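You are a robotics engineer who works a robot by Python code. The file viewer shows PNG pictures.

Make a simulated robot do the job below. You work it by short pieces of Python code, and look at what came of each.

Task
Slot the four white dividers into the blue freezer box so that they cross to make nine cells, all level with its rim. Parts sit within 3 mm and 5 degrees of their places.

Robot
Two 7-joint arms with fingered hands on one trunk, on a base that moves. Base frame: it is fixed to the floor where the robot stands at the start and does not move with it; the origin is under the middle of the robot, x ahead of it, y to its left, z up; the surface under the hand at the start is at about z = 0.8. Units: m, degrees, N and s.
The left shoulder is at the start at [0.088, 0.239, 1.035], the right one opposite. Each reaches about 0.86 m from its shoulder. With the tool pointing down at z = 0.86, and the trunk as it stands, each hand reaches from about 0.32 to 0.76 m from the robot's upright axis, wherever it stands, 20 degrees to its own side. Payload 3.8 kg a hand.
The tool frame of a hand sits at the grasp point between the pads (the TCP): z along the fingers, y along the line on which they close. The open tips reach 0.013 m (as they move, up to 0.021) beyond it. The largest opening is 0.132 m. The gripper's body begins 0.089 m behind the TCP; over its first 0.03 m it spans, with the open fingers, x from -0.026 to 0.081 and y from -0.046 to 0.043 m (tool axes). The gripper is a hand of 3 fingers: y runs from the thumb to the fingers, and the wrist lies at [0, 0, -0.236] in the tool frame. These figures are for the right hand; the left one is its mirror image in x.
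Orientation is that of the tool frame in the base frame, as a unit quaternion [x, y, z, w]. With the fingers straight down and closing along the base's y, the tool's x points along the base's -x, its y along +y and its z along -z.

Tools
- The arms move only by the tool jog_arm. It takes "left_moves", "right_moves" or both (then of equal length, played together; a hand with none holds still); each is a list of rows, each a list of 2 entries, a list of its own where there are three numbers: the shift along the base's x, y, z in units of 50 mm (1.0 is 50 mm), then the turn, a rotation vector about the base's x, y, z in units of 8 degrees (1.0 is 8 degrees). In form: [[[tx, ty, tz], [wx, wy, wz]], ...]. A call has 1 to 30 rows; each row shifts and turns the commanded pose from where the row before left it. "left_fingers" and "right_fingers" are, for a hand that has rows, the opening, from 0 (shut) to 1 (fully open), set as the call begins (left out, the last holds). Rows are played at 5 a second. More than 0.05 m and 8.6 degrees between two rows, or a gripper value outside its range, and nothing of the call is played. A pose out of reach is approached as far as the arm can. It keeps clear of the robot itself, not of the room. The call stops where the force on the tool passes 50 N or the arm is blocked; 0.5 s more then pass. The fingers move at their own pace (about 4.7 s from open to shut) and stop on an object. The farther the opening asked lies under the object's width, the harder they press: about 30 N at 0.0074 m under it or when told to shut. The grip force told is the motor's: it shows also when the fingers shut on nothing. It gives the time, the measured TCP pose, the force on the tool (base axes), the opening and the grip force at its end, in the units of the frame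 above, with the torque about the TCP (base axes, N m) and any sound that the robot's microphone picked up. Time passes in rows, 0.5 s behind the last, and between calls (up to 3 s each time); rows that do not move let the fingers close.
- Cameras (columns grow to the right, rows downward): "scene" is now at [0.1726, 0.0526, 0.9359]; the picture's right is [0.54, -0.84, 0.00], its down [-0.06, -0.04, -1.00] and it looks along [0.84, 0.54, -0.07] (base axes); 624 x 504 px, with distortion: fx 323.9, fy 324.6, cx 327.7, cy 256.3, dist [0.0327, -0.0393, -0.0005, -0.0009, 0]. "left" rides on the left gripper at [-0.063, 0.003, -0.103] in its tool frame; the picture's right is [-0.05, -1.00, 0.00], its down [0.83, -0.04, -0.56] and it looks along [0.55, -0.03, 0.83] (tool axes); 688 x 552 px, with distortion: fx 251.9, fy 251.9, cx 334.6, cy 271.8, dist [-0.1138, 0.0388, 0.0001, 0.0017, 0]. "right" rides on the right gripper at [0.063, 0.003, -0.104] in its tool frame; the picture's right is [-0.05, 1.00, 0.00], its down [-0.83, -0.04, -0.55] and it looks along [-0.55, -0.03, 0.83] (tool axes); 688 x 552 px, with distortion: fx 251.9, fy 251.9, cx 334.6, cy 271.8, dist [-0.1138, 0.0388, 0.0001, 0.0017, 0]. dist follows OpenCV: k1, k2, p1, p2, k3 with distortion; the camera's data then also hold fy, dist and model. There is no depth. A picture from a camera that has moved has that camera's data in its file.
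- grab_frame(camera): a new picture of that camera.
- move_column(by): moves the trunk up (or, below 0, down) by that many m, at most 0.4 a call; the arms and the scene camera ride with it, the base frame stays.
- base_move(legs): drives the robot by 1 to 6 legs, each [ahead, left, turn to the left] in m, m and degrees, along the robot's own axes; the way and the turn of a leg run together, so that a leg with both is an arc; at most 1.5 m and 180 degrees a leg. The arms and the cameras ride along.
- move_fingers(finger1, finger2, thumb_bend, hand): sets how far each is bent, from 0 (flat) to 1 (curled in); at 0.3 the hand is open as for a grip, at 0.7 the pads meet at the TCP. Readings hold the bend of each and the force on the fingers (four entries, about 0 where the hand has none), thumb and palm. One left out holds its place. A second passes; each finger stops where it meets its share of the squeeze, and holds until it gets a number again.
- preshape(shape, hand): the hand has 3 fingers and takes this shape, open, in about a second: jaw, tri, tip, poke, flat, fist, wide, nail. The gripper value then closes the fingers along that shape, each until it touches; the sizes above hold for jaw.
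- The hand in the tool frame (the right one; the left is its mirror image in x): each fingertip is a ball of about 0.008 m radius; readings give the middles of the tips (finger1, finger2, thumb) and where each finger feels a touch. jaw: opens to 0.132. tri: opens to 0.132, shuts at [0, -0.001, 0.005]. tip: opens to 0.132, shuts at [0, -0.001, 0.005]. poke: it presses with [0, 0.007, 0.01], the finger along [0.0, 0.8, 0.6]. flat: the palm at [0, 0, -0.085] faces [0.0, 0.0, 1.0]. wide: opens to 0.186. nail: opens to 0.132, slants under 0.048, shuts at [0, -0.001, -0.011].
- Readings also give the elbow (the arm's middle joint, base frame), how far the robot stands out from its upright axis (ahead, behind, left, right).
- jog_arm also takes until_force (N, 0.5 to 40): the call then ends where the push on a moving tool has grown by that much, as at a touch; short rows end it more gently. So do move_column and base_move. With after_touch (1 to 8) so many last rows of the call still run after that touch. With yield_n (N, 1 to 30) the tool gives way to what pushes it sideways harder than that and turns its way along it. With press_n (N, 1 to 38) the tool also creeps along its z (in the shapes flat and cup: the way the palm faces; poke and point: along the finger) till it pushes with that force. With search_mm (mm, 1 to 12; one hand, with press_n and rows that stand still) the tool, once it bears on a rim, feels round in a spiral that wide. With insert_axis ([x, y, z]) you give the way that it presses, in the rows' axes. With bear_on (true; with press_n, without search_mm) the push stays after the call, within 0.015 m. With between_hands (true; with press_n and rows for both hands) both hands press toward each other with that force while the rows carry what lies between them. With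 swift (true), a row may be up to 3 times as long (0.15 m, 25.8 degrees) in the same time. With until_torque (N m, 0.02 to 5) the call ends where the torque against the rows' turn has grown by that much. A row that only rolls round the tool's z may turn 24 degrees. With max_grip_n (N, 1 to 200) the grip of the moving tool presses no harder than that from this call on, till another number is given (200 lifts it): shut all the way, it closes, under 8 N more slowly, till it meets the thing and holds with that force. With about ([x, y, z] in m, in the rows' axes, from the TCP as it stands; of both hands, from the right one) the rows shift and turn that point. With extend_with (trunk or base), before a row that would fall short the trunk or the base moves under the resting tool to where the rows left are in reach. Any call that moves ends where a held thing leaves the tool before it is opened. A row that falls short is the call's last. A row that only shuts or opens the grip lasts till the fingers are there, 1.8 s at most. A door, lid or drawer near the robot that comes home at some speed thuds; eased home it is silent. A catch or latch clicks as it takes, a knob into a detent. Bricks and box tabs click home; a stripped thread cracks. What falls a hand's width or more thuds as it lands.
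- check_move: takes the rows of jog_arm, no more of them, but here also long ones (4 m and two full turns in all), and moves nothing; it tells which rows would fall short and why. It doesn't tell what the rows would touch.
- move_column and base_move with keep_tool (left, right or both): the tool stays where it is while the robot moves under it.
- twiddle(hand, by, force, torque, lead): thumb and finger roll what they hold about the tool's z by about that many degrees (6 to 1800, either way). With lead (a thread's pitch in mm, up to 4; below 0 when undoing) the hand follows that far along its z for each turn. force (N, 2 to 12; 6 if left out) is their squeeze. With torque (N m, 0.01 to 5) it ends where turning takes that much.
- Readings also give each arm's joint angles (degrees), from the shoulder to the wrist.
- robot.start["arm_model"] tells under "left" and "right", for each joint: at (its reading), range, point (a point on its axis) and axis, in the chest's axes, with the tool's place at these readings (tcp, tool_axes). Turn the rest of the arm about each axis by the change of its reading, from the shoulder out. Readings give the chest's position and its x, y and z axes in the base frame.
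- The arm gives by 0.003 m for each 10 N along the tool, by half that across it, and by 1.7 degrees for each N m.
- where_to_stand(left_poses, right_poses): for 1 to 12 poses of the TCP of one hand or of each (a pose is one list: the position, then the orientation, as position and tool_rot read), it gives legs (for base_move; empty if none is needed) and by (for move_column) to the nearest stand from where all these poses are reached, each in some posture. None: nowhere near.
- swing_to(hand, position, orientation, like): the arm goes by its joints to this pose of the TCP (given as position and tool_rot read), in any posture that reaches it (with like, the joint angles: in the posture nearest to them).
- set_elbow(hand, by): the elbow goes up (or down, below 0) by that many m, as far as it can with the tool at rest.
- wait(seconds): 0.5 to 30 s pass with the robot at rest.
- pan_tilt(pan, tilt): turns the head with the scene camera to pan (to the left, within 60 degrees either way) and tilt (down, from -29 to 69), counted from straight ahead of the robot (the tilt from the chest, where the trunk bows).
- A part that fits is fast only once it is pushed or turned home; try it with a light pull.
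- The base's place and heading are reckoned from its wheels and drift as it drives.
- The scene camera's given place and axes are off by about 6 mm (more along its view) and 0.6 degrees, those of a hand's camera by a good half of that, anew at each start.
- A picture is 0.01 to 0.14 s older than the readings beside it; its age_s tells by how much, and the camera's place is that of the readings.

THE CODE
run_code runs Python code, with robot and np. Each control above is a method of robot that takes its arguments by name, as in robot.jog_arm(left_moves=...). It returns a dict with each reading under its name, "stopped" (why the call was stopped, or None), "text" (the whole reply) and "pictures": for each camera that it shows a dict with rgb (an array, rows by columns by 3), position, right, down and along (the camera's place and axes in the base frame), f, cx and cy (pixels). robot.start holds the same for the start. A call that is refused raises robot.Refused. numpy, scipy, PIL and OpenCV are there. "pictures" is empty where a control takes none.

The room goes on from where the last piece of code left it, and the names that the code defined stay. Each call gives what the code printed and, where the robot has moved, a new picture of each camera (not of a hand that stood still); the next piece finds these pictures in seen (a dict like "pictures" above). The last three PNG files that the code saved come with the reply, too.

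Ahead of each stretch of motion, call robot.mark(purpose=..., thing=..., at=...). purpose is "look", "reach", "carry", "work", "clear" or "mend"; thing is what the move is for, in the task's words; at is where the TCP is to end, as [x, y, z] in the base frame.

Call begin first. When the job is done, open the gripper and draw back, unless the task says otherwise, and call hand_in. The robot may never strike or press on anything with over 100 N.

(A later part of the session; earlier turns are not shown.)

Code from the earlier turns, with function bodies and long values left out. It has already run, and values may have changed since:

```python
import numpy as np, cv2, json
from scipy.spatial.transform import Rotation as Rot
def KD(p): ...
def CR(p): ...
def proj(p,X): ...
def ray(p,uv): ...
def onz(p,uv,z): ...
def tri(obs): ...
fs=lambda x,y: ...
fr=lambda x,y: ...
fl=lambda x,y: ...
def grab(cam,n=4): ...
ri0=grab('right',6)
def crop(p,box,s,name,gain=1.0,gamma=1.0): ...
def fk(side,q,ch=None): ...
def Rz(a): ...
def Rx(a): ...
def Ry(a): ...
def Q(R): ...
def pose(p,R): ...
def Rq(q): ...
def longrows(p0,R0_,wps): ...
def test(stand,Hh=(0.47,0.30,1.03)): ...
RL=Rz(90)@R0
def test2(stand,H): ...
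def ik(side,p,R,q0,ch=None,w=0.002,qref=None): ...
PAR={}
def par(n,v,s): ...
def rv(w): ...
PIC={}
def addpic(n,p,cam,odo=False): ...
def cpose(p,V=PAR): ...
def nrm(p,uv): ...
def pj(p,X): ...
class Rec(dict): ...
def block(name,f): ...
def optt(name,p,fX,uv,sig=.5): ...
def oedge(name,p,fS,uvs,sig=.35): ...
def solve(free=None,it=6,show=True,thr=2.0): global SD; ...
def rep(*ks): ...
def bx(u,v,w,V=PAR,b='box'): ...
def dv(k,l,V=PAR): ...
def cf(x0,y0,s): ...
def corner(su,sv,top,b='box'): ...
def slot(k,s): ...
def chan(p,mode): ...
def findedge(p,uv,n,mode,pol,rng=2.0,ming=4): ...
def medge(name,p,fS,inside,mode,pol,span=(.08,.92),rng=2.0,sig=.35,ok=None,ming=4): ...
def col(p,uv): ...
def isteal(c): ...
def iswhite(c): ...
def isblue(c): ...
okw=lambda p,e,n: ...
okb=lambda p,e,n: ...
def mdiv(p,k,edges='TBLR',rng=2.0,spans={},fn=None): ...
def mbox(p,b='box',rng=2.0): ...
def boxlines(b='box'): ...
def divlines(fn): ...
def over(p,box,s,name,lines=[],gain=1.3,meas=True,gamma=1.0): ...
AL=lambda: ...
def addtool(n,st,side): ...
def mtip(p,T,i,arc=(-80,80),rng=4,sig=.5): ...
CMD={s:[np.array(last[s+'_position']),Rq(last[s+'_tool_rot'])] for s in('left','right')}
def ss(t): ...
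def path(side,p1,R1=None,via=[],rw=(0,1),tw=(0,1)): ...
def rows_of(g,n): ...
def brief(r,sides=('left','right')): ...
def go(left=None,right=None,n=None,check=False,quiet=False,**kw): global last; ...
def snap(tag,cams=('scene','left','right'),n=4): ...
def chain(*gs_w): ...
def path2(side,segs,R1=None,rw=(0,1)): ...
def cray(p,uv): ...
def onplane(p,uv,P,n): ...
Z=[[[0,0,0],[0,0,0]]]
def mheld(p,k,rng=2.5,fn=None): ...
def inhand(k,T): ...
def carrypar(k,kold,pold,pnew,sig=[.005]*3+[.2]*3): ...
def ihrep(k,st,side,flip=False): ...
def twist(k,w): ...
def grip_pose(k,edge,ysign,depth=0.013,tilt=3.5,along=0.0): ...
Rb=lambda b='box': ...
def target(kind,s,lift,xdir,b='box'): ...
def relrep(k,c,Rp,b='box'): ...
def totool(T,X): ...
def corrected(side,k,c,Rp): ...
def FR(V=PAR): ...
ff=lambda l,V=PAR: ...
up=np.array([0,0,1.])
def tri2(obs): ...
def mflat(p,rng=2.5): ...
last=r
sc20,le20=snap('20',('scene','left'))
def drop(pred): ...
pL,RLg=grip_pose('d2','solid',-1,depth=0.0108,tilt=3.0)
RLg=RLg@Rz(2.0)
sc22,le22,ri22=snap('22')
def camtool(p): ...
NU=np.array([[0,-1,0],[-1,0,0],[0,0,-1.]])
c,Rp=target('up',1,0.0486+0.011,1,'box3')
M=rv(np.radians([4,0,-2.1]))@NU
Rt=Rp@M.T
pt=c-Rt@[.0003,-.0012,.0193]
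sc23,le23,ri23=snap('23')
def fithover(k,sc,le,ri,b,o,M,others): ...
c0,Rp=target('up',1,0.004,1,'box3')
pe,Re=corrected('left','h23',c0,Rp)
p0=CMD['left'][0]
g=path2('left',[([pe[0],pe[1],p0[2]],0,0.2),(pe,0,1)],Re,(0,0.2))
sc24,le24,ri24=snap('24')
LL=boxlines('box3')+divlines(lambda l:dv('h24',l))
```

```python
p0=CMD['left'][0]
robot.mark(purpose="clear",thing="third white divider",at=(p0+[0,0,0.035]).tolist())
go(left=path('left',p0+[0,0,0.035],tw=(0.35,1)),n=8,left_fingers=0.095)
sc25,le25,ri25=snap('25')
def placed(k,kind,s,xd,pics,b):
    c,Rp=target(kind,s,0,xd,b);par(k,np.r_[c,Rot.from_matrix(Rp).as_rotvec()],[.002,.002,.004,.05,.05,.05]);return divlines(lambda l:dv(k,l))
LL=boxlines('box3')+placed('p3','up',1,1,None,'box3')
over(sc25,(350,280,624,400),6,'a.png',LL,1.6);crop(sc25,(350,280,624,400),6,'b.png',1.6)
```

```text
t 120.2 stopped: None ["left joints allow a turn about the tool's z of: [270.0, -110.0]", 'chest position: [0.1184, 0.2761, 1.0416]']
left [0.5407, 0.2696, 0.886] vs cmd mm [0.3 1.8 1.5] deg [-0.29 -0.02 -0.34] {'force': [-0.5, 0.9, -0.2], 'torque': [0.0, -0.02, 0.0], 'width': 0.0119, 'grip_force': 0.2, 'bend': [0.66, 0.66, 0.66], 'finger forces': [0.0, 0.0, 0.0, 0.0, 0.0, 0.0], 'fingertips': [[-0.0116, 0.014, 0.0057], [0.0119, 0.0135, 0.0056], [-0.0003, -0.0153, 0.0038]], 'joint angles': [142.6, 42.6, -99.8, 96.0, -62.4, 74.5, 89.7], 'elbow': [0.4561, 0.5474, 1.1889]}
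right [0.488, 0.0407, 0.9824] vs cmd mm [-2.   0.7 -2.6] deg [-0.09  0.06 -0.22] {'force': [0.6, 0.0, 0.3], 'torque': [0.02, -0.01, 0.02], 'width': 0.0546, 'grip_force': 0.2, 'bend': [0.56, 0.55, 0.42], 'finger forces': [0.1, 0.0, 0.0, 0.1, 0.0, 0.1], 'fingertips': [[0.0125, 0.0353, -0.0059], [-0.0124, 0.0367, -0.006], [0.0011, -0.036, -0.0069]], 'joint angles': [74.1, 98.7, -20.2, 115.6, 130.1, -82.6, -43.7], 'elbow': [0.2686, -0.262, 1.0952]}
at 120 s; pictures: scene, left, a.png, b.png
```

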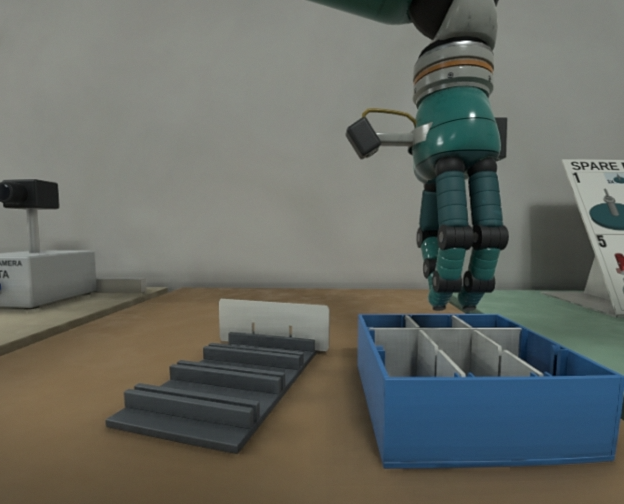

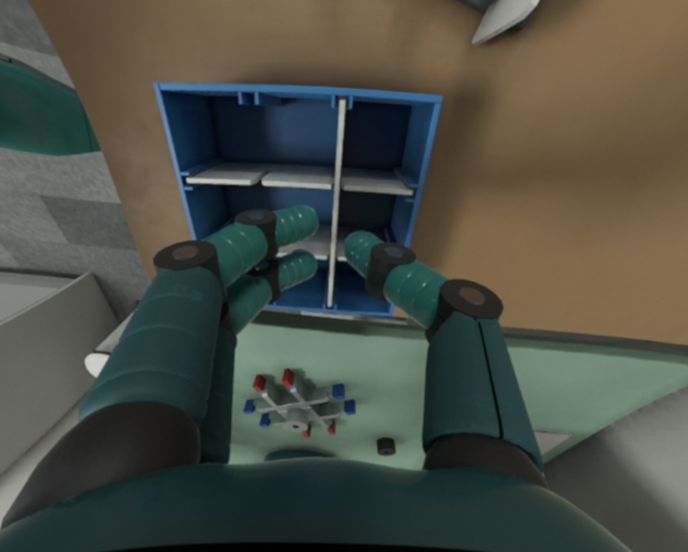

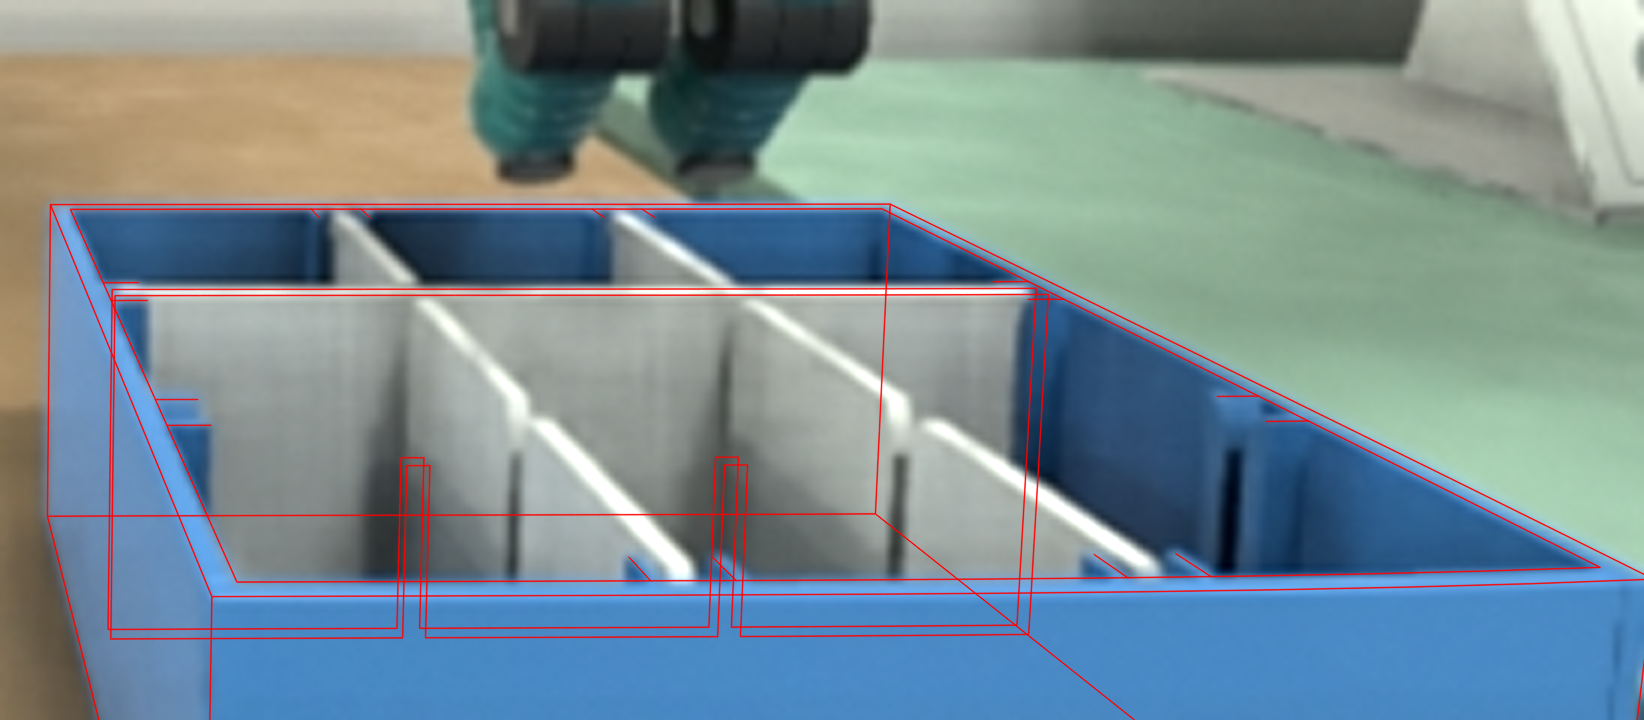

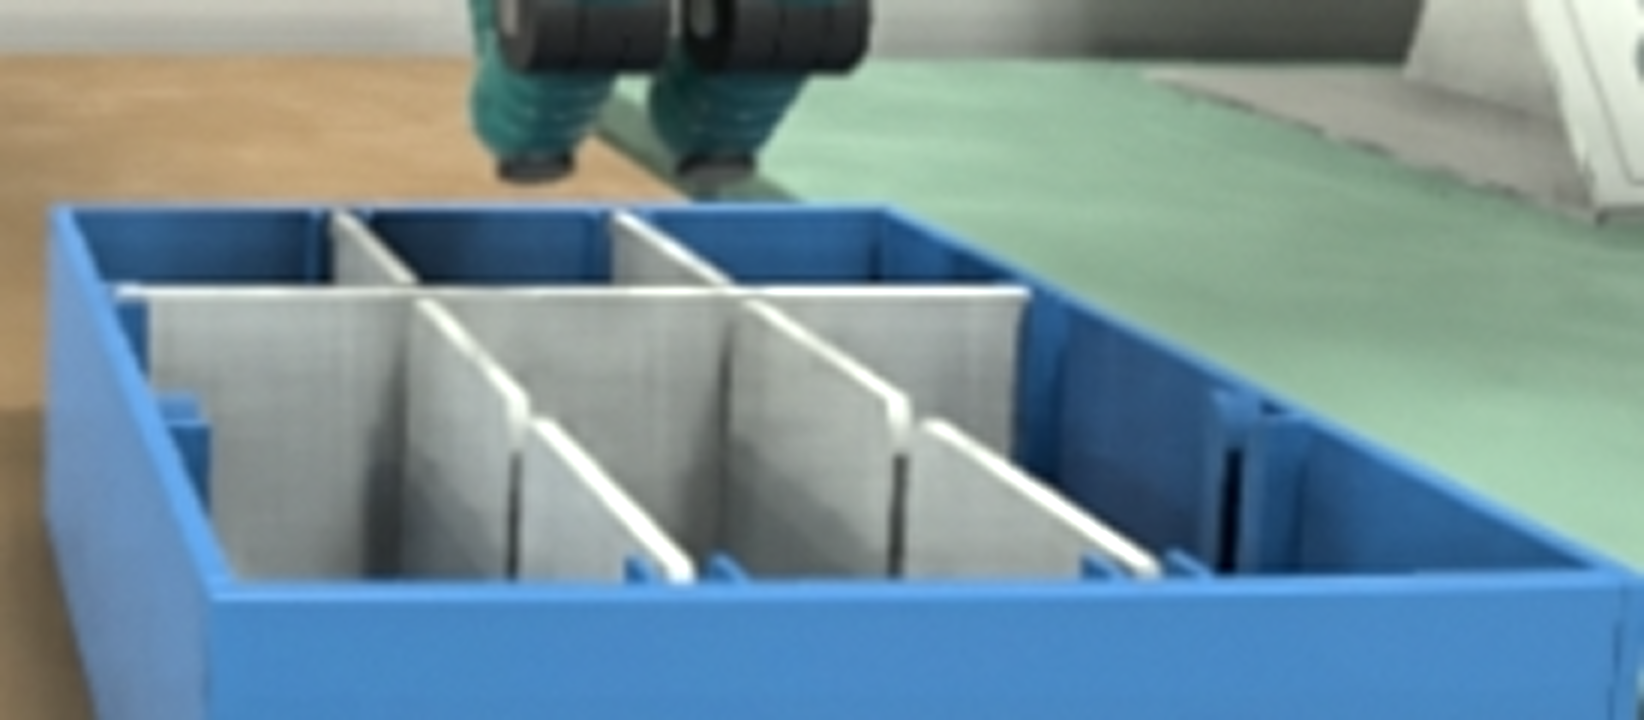

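```python
pL,RLg=grip_pose('d3','solid',-1,depth=0.0115,tilt=2.5);RLg=RLg@Rz(1.0);pL[1]-=0.0007;pL[0]-=0.0004
robot.mark(purpose="reach",thing="fourth white divider",at=pL.tolist())
p0=CMD['left'][0]
go(left=path2('left',[(p0+[0,0,0.022],0,0.35),([pL[0],pL[1],p0[2]+0.022],0,0.74),(pL,0.58,1)],RLg,(0,0.74)),n=18,left_fingers=0.14,quiet=True)
r=robot.jog_arm(left_moves=Z*2,left_fingers=0.0,max_grip_n=5);last=r;brief(r,['left'])
assert min(last['left_finger forces'][:2])>1.0 and last['left_finger forces'][4]>3
c,Rp=target('up',-1,0.0486+0.011,1,'box3')
M=rv(np.radians([3,0,-1.0]))@NU
Rt=Rp@M.T;pt=c-Rt@[.0003,-.0013,.019]
robot.mark(purpose="carry",thing="fourth white divider",at=(pt-[0,0,0.056]).tolist())
p0=CMD['left'][0]
go(left=path2('left',[([p0[0],p0[1],0.922],0,0.45),([pt[0],pt[1],0.922],0.27,0.95),(pt,0.7,1)],Rt,(0.3,0.95)),n=24)
sc26,le26,ri26=snap('26')
fithover('h26',sc26,le26,ri26,'box3',[.0003,-.0013,.019],M,[])
relrep('h26',c,Rp);ihrep('h26',camtool(le26),'left')
LL=boxlines('box3')+divlines(lambda l:dv('h26',l))
over(le26,(230,70,530,375),4,'a.png',LL);over(sc26,(350,230,624,400),6,'b.png',LL,1.5)
```

```text
t 125.6 stopped: None ["left joints allow a turn about the tool's z of: [230.0, -120.0]", 'chest position: [0.1185, 0.2761, 1.041]']
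left [0.5875, 0.4436, 0.8483] vs cmd mm [-0.3  1.4  0.7] deg [-0.19 -0.23  0.09] {'force': [-0.1, -0.7, 0.0], 'mean force': [0.17, -0.08, 0.19], 'torque': [0.02, -0.01, 0.0], 'width': 0.0, 'grip_force': 5.4, 'bend': [0.7, 0.7, 0.7], 'finger forces': [2.5, 1.8, 0.1, 0.0, 4.5, 0.0], 'fingertips': [[-0.0118, 0.0066, 0.0054], [0.0122, 0.0069, 0.005], [0.0001, -0.0091, 0.0046]], 'touch': [[-0.0128, 0.0008, 0.005], [0.0113, 0.0005, 0.0039], [-0.0004, -0.0024, 0.0034]], 'joint angles': [134.1, 65.6, -102.7, 100.7, -69.7, 75.8, 54.8], 'elbow': [0.4216, 0.6741, 1.1564]}
t 130.6 stopped: None ["left joints allow a turn about the tool's z of: [270.0, -100.0]", 'chest position: [0.1178, 0.2764, 1.0409]']
left [0.4988, 0.2587, 0.9066] vs cmd mm [-0.1  1.4  0.6] deg [ 0.14 -0.13 -0.13] {'force': [0.5, 0.3, 0.1], 'torque': [0.06, 0.0, 0.0], 'width': 0.0, 'grip_force': 4.9, 'bend': [0.7, 0.7, 0.7], 'finger forces': [2.3, 2.0, 0.0, 0.0, 4.2, 0.0], 'fingertips': [[-0.0118, 0.0066, 0.0054], [0.0122, 0.0069, 0.005], [0.0001, -0.0091, 0.0046]], 'touch': [[-0.0111, 0.001, 0.0048], [0.0118, 0.0009, 0.0048], [0.0004, -0.0016, 0.0037]], 'joint angles': [146.5, 43.3, -98.2, 102.2, -59.6, 74.2, 94.4], 'elbow': [0.4449, 0.5445, 1.2111]}
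right [0.488, 0.0407, 0.9824] vs cmd mm [-2.   0.7 -2.6] deg [-0.09  0.06 -0.22] {'force': [0.3, -0.6, 0.5], 'torque': [0.0, -0.03, 0.0], 'width': 0.0546, 'grip_force': 0.0, 'bend': [0.56, 0.55, 0.42], 'finger forces': [0.1, 0.0, 0.1, 0.0, 0.1, 0.0], 'fingertips': [[0.0125, 0.0353, -0.0059], [-0.0124, 0.0367, -0.006], [0.0011, -0.036, -0.0069]], 'joint angles': [74.3, 98.7, -20.2, 115.6, 130.2, -82.7, -43.6], 'elbow': [0.2681, -0.2635, 1.0932]}
bad: [('ri26:box3o1', 2.2)]
h26 vs target, box axes mm [0.43 0.25 1.28] deg [ 0.27  0.71 -2.71] sd [0.0001 0.0001 0.0002 0.0026 0.0031 0.0017]
h26 in hand mm [ 0.2 -0.8 18.9] rot about tool xyz deg [ 2.22 -0.31  1.47]
at 131 s; pictures: scene, left, a.png, b.png
```

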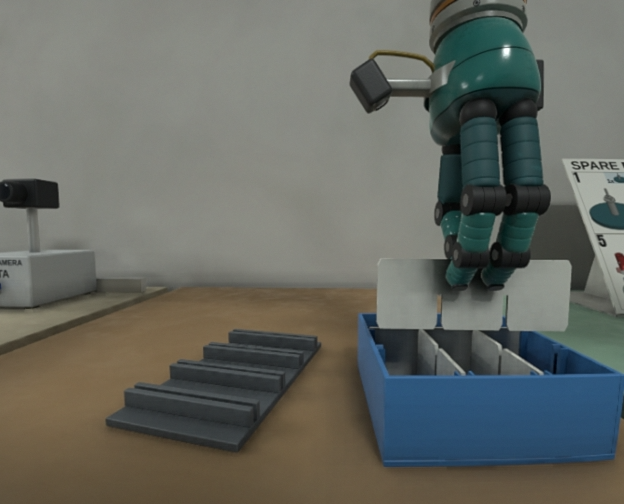

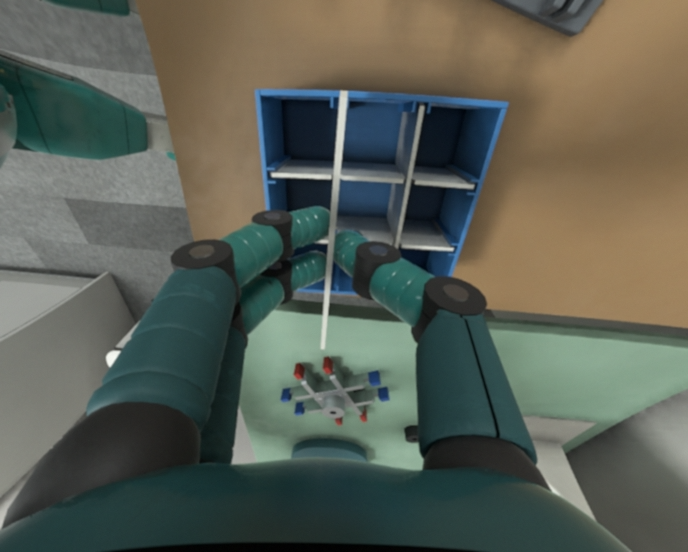

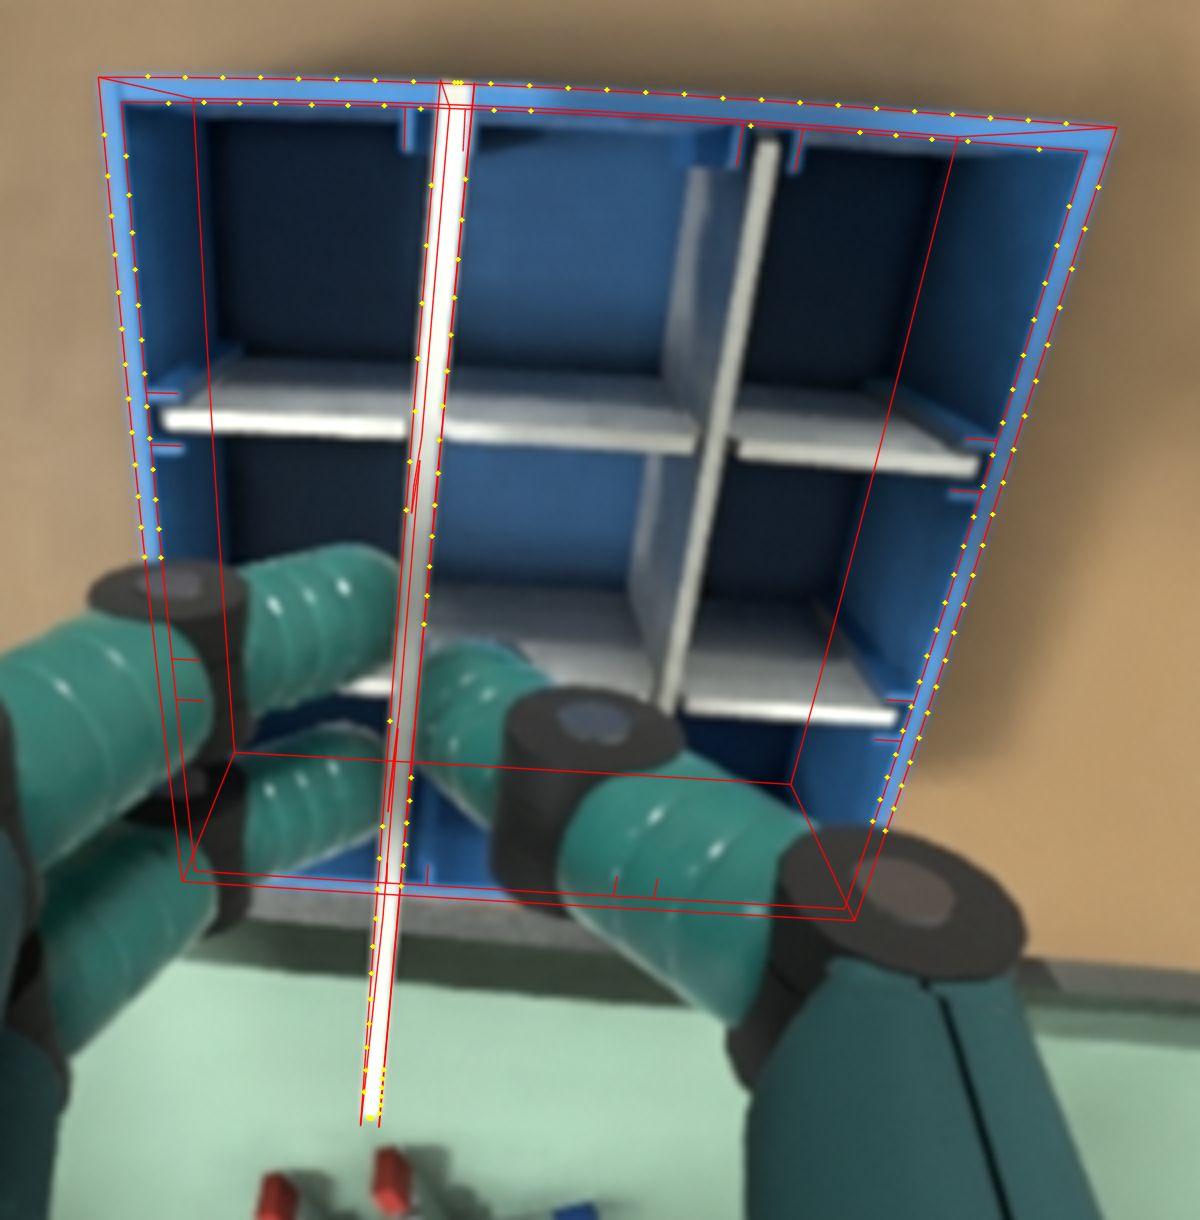

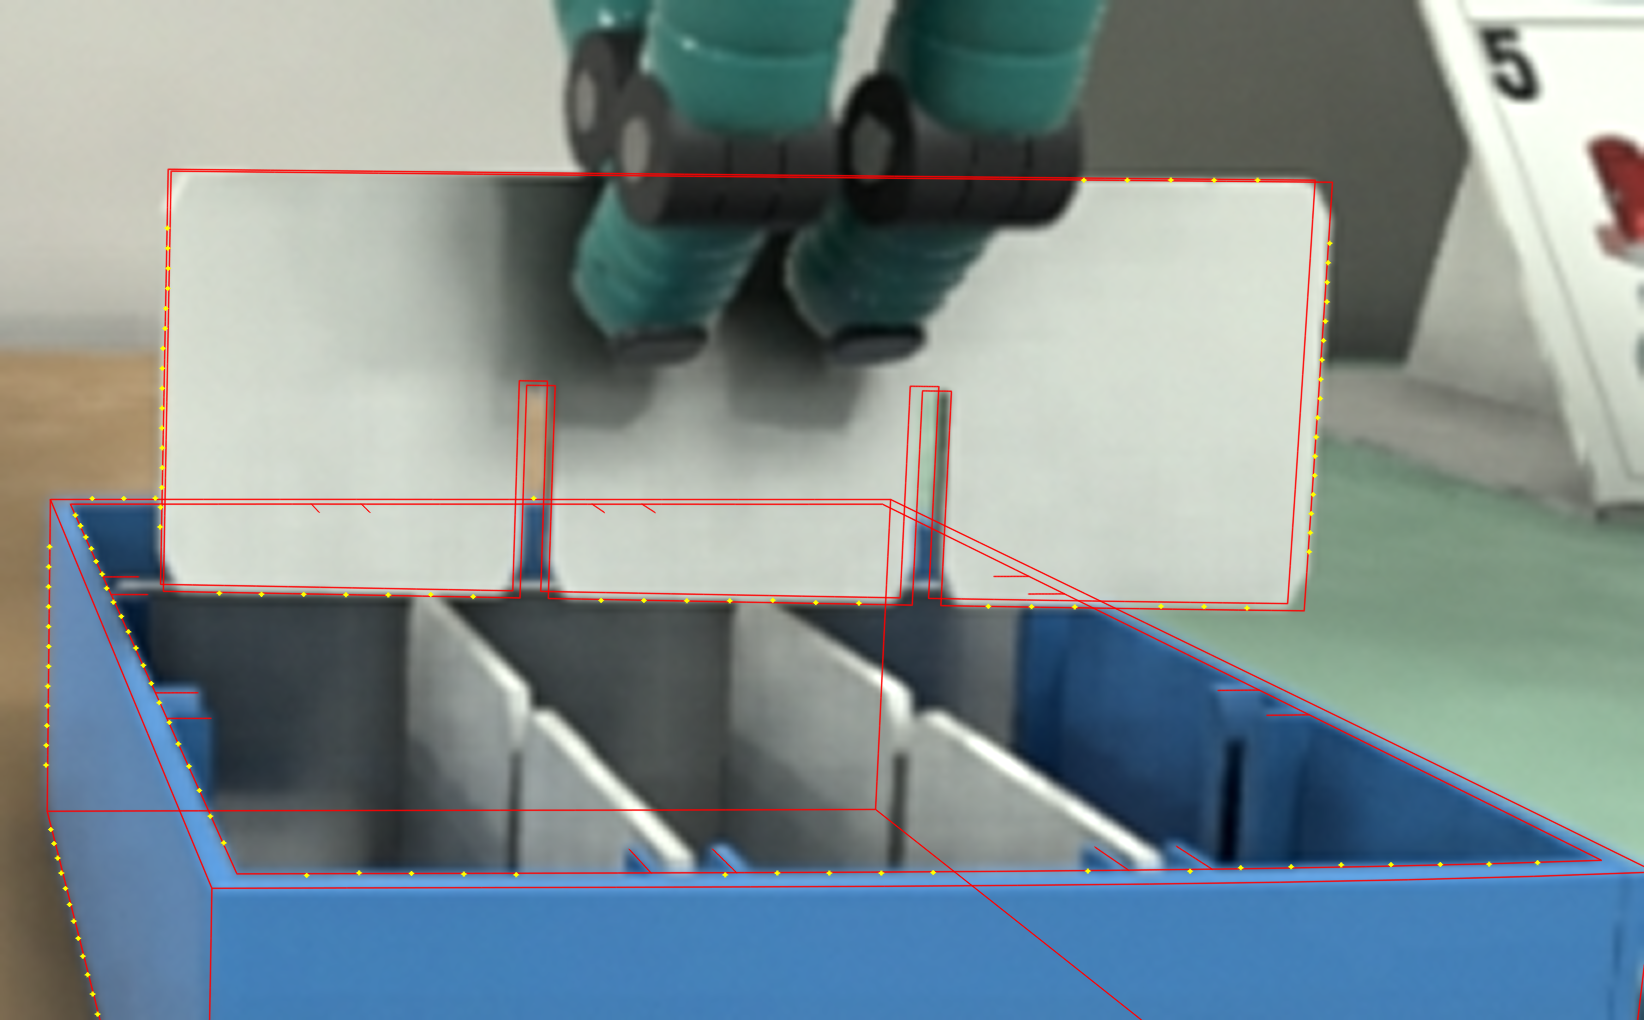

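```python
c0,Rp=target('up',-1,0.0045,1,'box3')
pe,Re=corrected('left','h26',c0,Rp);p0=CMD['left'][0];pe[1]-=0.0003
robot.mark(purpose="carry",thing="fourth white divider",at=pe.tolist())
g=path2('left',[([pe[0],pe[1],p0[2]],0,0.2),(pe,0,1)],Re,(0,0.2))
go(left=g,n=30,until_force=3.0)
sc27,le27,ri27=snap('27')
fithover('h27',sc27,le27,ri27,'box3',[.0002,-.0008,.0189],rv(np.radians([2.2,-.3,1.5]))@NU,[])
relrep('h27',*target('up',-1,0,1,'box3'));ihrep('h27',camtool(le27),'left')
crop(sc27,(350,280,624,400),6,'b.png',1.6)
```

```text
t 136.8 stopped: None ["left joints allow a turn about the tool's z of: [280.0, -100.0]", 'chest position: [0.1172, 0.2761, 1.0434]']
left [0.4982, 0.2565, 0.8507] vs cmd mm [-0.1 -0.2  1. ] deg [-0.22  0.18 -0.05] {'force': [0.1, 0.2, -0.2], 'torque': [0.02, 0.0, 0.01], 'width': 0.0, 'grip_force': 4.6, 'bend': [0.7, 0.7, 0.7], 'finger forces': [2.3, 2.0, 0.1, 0.1, 4.4, 0.1], 'fingertips': [[-0.0118, 0.0066, 0.0054], [0.0122, 0.0069, 0.005], [0.0001, -0.0091, 0.0046]], 'touch': [[-0.011, 0.0001, 0.0051], [0.0118, 0.0008, 0.0053], [-0.0003, -0.0023, 0.0036]], 'joint angles': [142.9, 41.3, -102.5, 105.0, -65.1, 66.6, 99.9], 'elbow': [0.4575, 0.5382, 1.1921]}
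right [0.488, 0.0407, 0.9824] vs cmd mm [-2.   0.7 -2.6] deg [-0.09  0.06 -0.22] {'force': [0.0, 0.3, 0.0], 'torque': [-0.01, 0.03, 0.01], 'width': 0.0546, 'grip_force': 0.0, 'bend': [0.56, 0.55, 0.42], 'finger forces': [0.0, 0.0, 0.0, 0.0, 0.0, 0.1], 'fingertips': [[0.0125, 0.0353, -0.0059], [-0.0124, 0.0367, -0.006], [0.0011, -0.036, -0.0069]], 'joint angles': [74.1, 98.7, -20.3, 115.6, 130.1, -82.5, -43.7], 'elbow': [0.2667, -0.2622, 1.0944]}
bad: []
h27 vs target, box axes mm [-0.49 -0.5   4.72] deg [-0.09  0.86 -0.11] sd [0.0011 0.0003 0.0002 0.0063 0.0476 0.0018]
h27 in hand mm [ 0.1 -0.5 18.7] rot about tool xyz deg [ 1.55 -0.48  1.7 ]
at 137 s; pictures: scene, left, b.png
```

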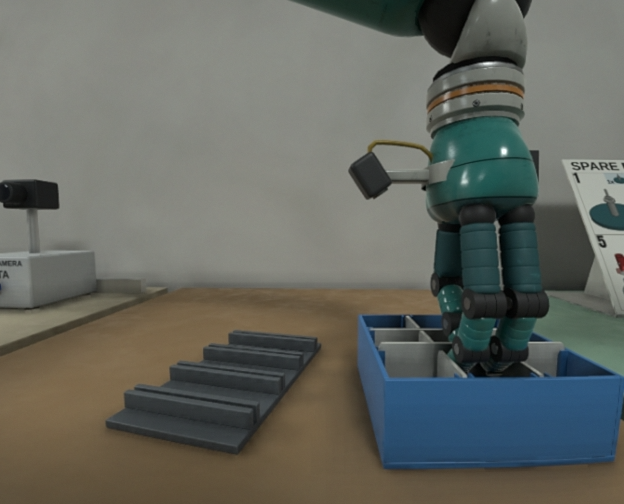

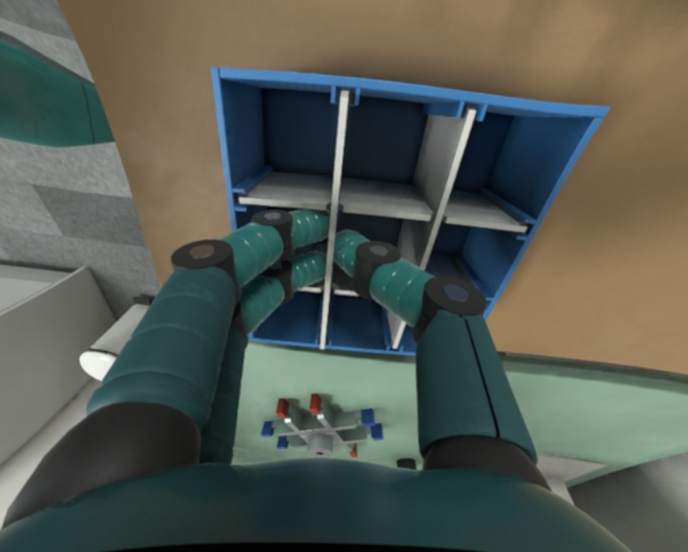

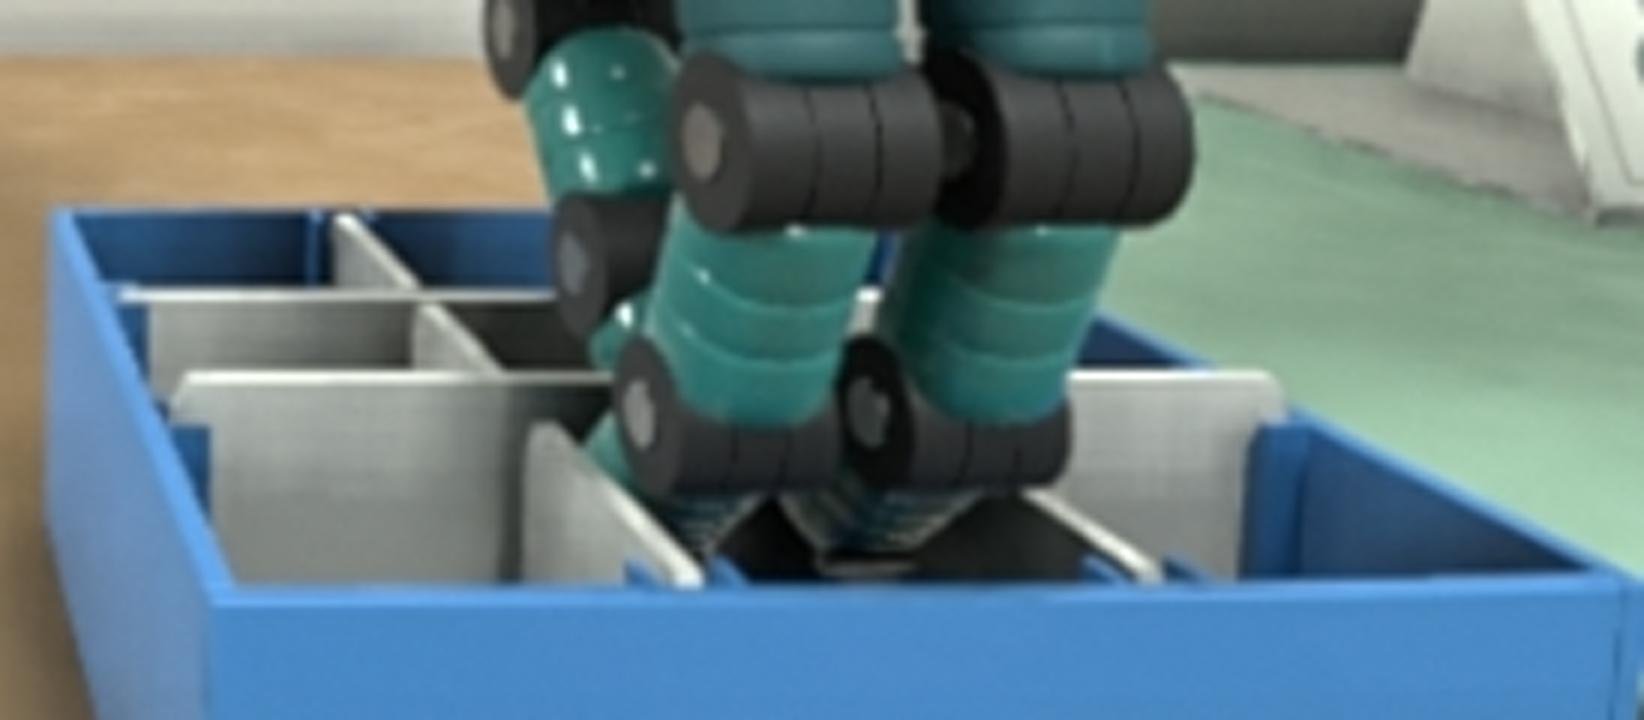

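```python
p0=CMD['left'][0]
robot.mark(purpose="clear",thing="fourth white divider",at=(p0+[0,0,0.04]).tolist())
go(left=path('left',p0+[0,0,0.04],tw=(0.35,1)),n=8,left_fingers=0.095)
sc28,le28,ri28=snap('28')
LL=boxlines('box3')+placed('p4','up',-1,1,None,'box3')
over(sc28,(350,280,624,400),6,'a.png',LL,1.6);crop(sc28,(350,280,624,400),6,'b.png',1.6)
```

```text
t 139.6 stopped: None ["left joints allow a turn about the tool's z of: [280.0, -90.0]", 'chest position: [0.1172, 0.2761, 1.0434]']
left [0.5001, 0.2578, 0.8919] vs cmd mm [1.8 1.1 2.2] deg [-0.22  0.18 -0.05] {'force': [0.4, -0.6, 0.0], 'torque': [0.01, 0.01, 0.02], 'width': 0.012, 'grip_force': 0.2, 'bend': [0.66, 0.67, 0.67], 'finger forces': [0.1, 0.1, 0.0, 0.1, 0.0, 0.0], 'fingertips': [[-0.0122, 0.0141, 0.0047], [0.0121, 0.0133, 0.0049], [0.0001, -0.0157, 0.004]], 'joint angles': [145.8, 43.1, -99.7, 103.8, -61.4, 71.2, 98.2], 'elbow': [0.4451, 0.5444, 1.2082]}
right [0.488, 0.0407, 0.9824] vs cmd mm [-2.   0.7 -2.6] deg [-0.09  0.06 -0.22] {'force': [-0.1, 0.1, -0.2], 'torque': [0.03, 0.01, 0.03], 'width': 0.0546, 'grip_force': 0.1, 'bend': [0.56, 0.55, 0.42], 'finger forces': [0.0, 0.0, 0.1, 0.1, 0.0, 0.1], 'fingertips': [[0.0125, 0.0353, -0.0059], [-0.0124, 0.0367, -0.006], [0.0011, -0.036, -0.0069]], 'joint angles': [74.1, 98.7, -20.3, 115.6, 130.1, -82.5, -43.7], 'elbow': [0.2667, -0.2622, 1.0944]}
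at 140 s; pictures: scene, left, a.png, b.png
```

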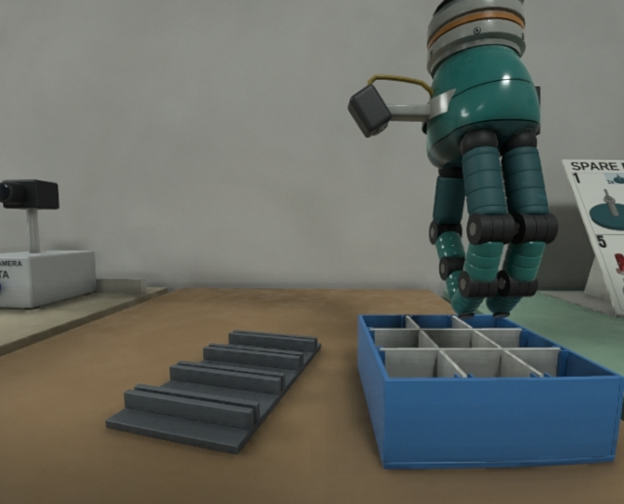

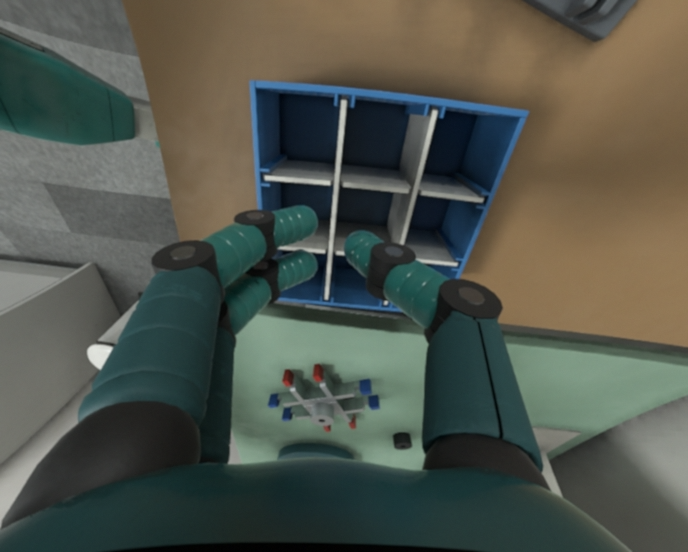

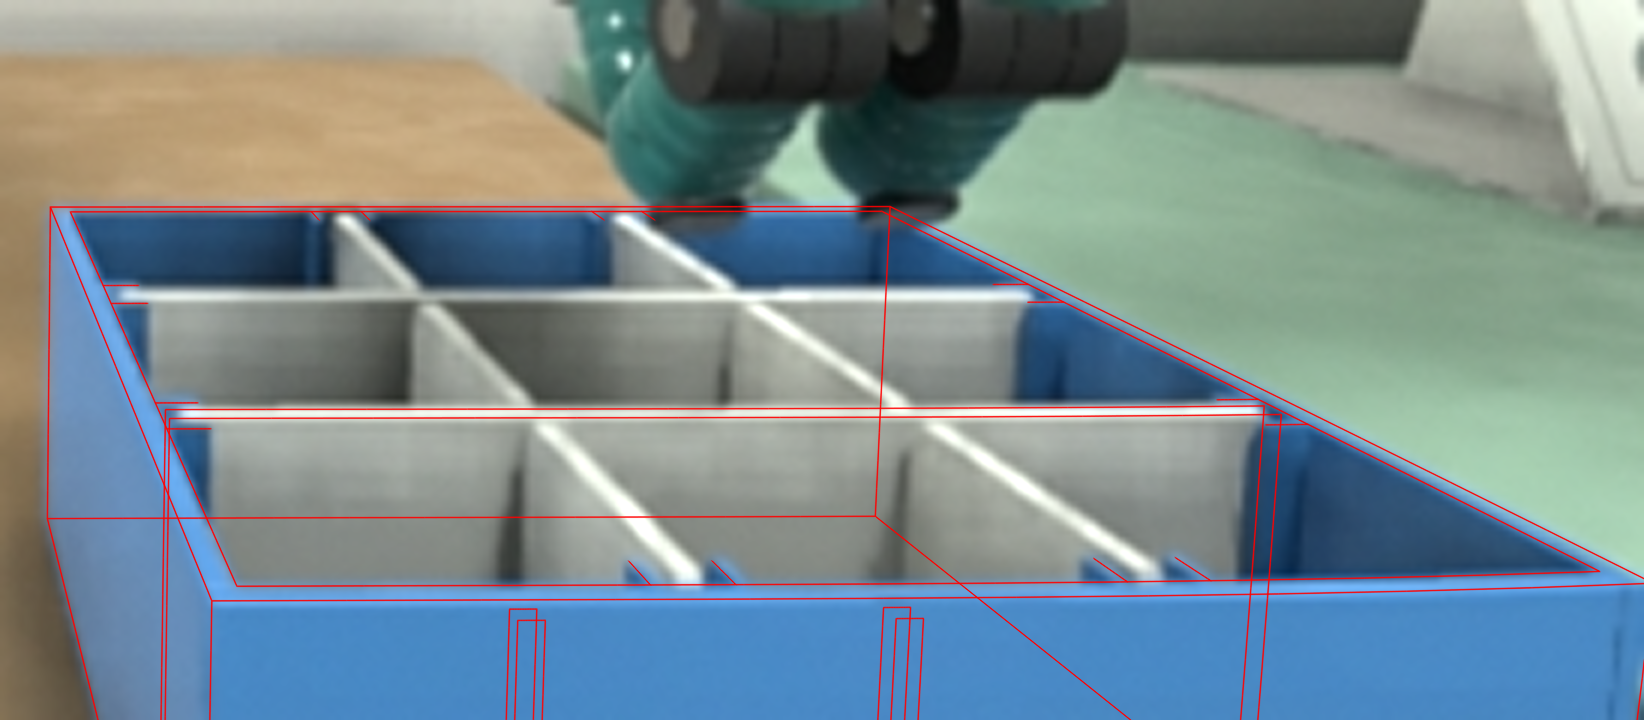

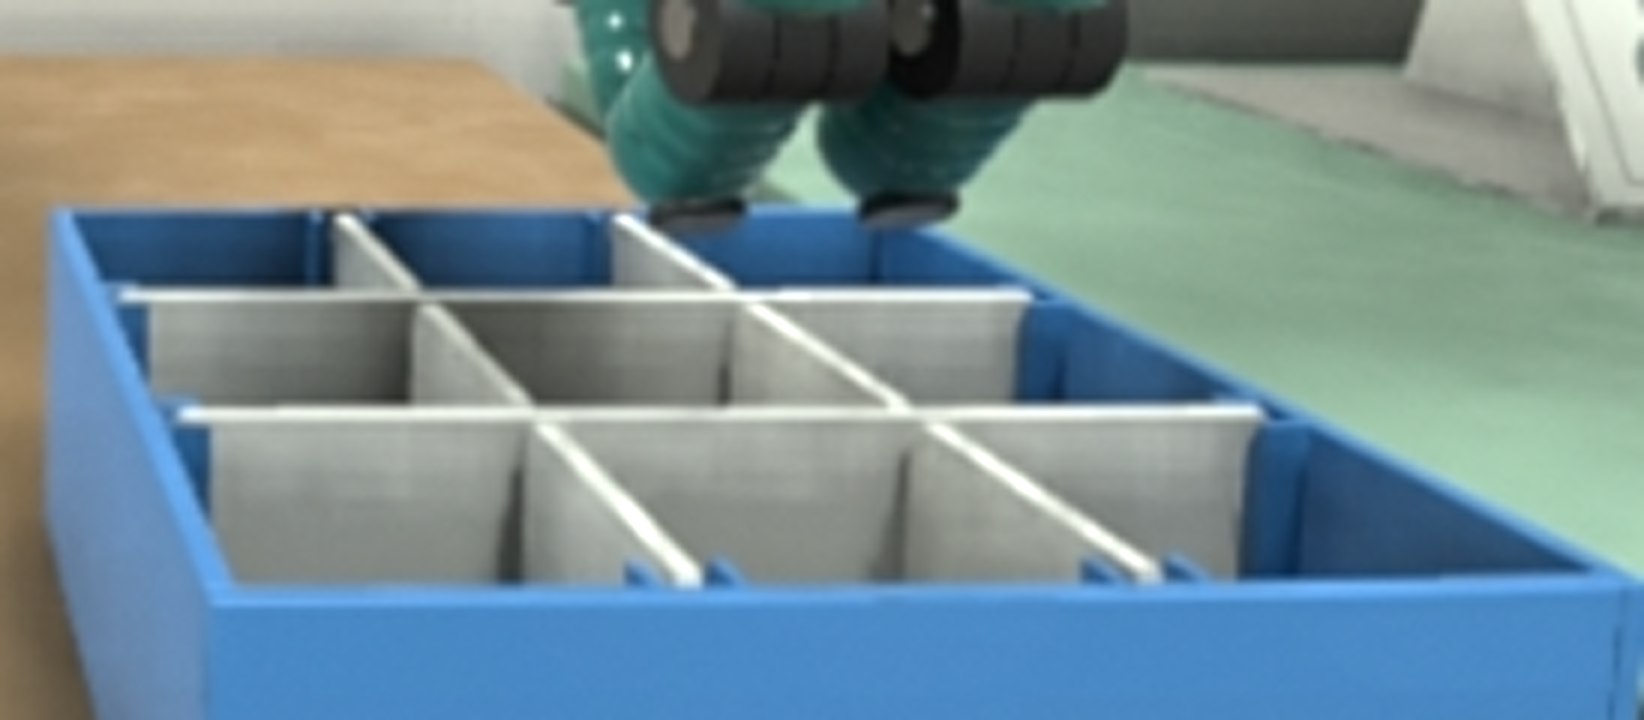

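```python
p0=CMD['left'][0];pe=np.array([0.48,0.44,0.99])
robot.mark(purpose="clear",thing="blue freezer box",at=pe.tolist())
go(left=path('left',pe,Rx(-15)@RL,via=[p0+[0,0.02,0.08]]),right=path('right',CMD['right'][0]),n=16,left_fingers=1.0,right_fingers=1.0,quiet=True)
sc29,le29,ri29=snap('29');par('box4',PAR['box3'],[.003,.003,.0001,.03])
items={'p1':('low',-1,-1),'p2':('low',1,-1),'p3':('up',1,1),'p4':('up',-1,1)}
pics=(sc29,le29,ri29,le28);fr_=['n_'+p['name'] for p in pics]
for rng in(4,2):
    for p in pics: mbox(p,'box4',rng)
    solve(free=['box4']+fr_,it=3,show=False)
for k,a in items.items(): placed(k,*a,None,'box4')
for rng in(2,2):
    for k,a in items.items():
        for p in pics: mdiv(p,k,'B' if a[0]=='low' else 'T',rng)
    solve(free=list(items)+fr_,it=3,thr=3)
for k,a in items.items():
    zs=-1 if a[0]=='low' else 1
    print(k,a[0],'top edge ends, box frame mm, z from rim',[((Rb('box4').T@(dv(k,[0,y,zs*PAR['dd'][1]])-bx(0,0,PAR['bd'][1],b='box4')))*1e3).round(1) for y in(-.06,.06)])
rep('box','box4');brief(last)
# neighbouring table's things: start picture vs now
for nm,u,z in(('star hub',(298,318),.835),('black cap',(273,372),.81)):
    X=onplane(ri0,u,[0,0,z],up);print(nm,X,pj(le28,[X]))
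crop(le29,(200,130,480,400),4,'a.png',1.3);crop(sc29,(350,290,624,480),5,'b.png',1.6)
```

```text
bad: []
bad: []
p1 low top edge ends, box frame mm, z from rim [array([ 60. , -21.9,   0.4]), array([-60. , -22.3,   0.2])]
p2 low top edge ends, box frame mm, z from rim [array([60. , 22. ,  0.5]), array([-60. ,  21.8,   0.3])]
p3 up top edge ends, box frame mm, z from rim [array([ 21.3, -59.9,   0.8]), array([22.4, 60.1,  0.4])]
p4 up top edge ends, box frame mm, z from rim [array([-22.5, -60. ,   0.3]), array([-22.2,  60. ,   0.4])]
box [0.5206 0.2624 0.7999 0.2484] +- None
box4 [0.52   0.2627 0.8    0.2464] +- None
t 143.1 stopped: None ["left joints allow a turn about the tool's z of: [240.0, -110.0]", "right joints allow a turn about the tool's z of: [220.0, -140.0]", 'chest position: [0.1173, 0.2764, 1.0416]']
left [0.4809, 0.4403, 0.9919] vs cmd mm [0.9 0.3 1.9] deg [ 0.14 -0.05  0.25] {'force': [0.0, -0.7, 0.2], 'torque': [-0.02, 0.0, 0.02], 'width': 0.1319, 'grip_force': 0.1, 'bend': [0.3, 0.3, 0.3], 'finger forces': [0.0, 0.0, 0.0, 0.0, 0.0, 0.0], 'fingertips': [[-0.0122, 0.0736, 0.0046], [0.0115, 0.0746, 0.0058], [-0.0005, -0.0745, 0.0038]], 'joint angles': [145.6, 87.6, -89.8, 121.1, -54.8, 80.1, 63.5], 'elbow': [0.3259, 0.7559, 1.1878]}
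right [0.488, 0.0407, 0.9824] vs cmd mm [-2.   0.7 -2.6] deg [-0.09  0.06 -0.22] {'force': [-0.5, -0.4, 0.1], 'torque': [0.05, 0.02, 0.02], 'width': 0.1317, 'grip_force': 0.0, 'bend': [0.3, 0.3, 0.3], 'finger forces': [0.0, 0.0, 0.1, 0.1, 0.0, 0.0], 'fingertips': [[0.012, 0.0743, 0.0055], [-0.0119, 0.0743, 0.0047], [-0.0002, -0.0755, 0.0037]], 'joint angles': [74.2, 98.7, -20.2, 115.6, 130.2, -82.6, -43.7], 'elbow': [0.2698, -0.2625, 1.0948]}
star hub [ 0.5739 -0.0255  0.835 ] [[319.3503 419.504 ]]
black cap [ 0.7456 -0.1034  0.81  ] [[401.7536 441.4191]]
at 143 s; pictures: scene, right, left, a.png, b.png
```

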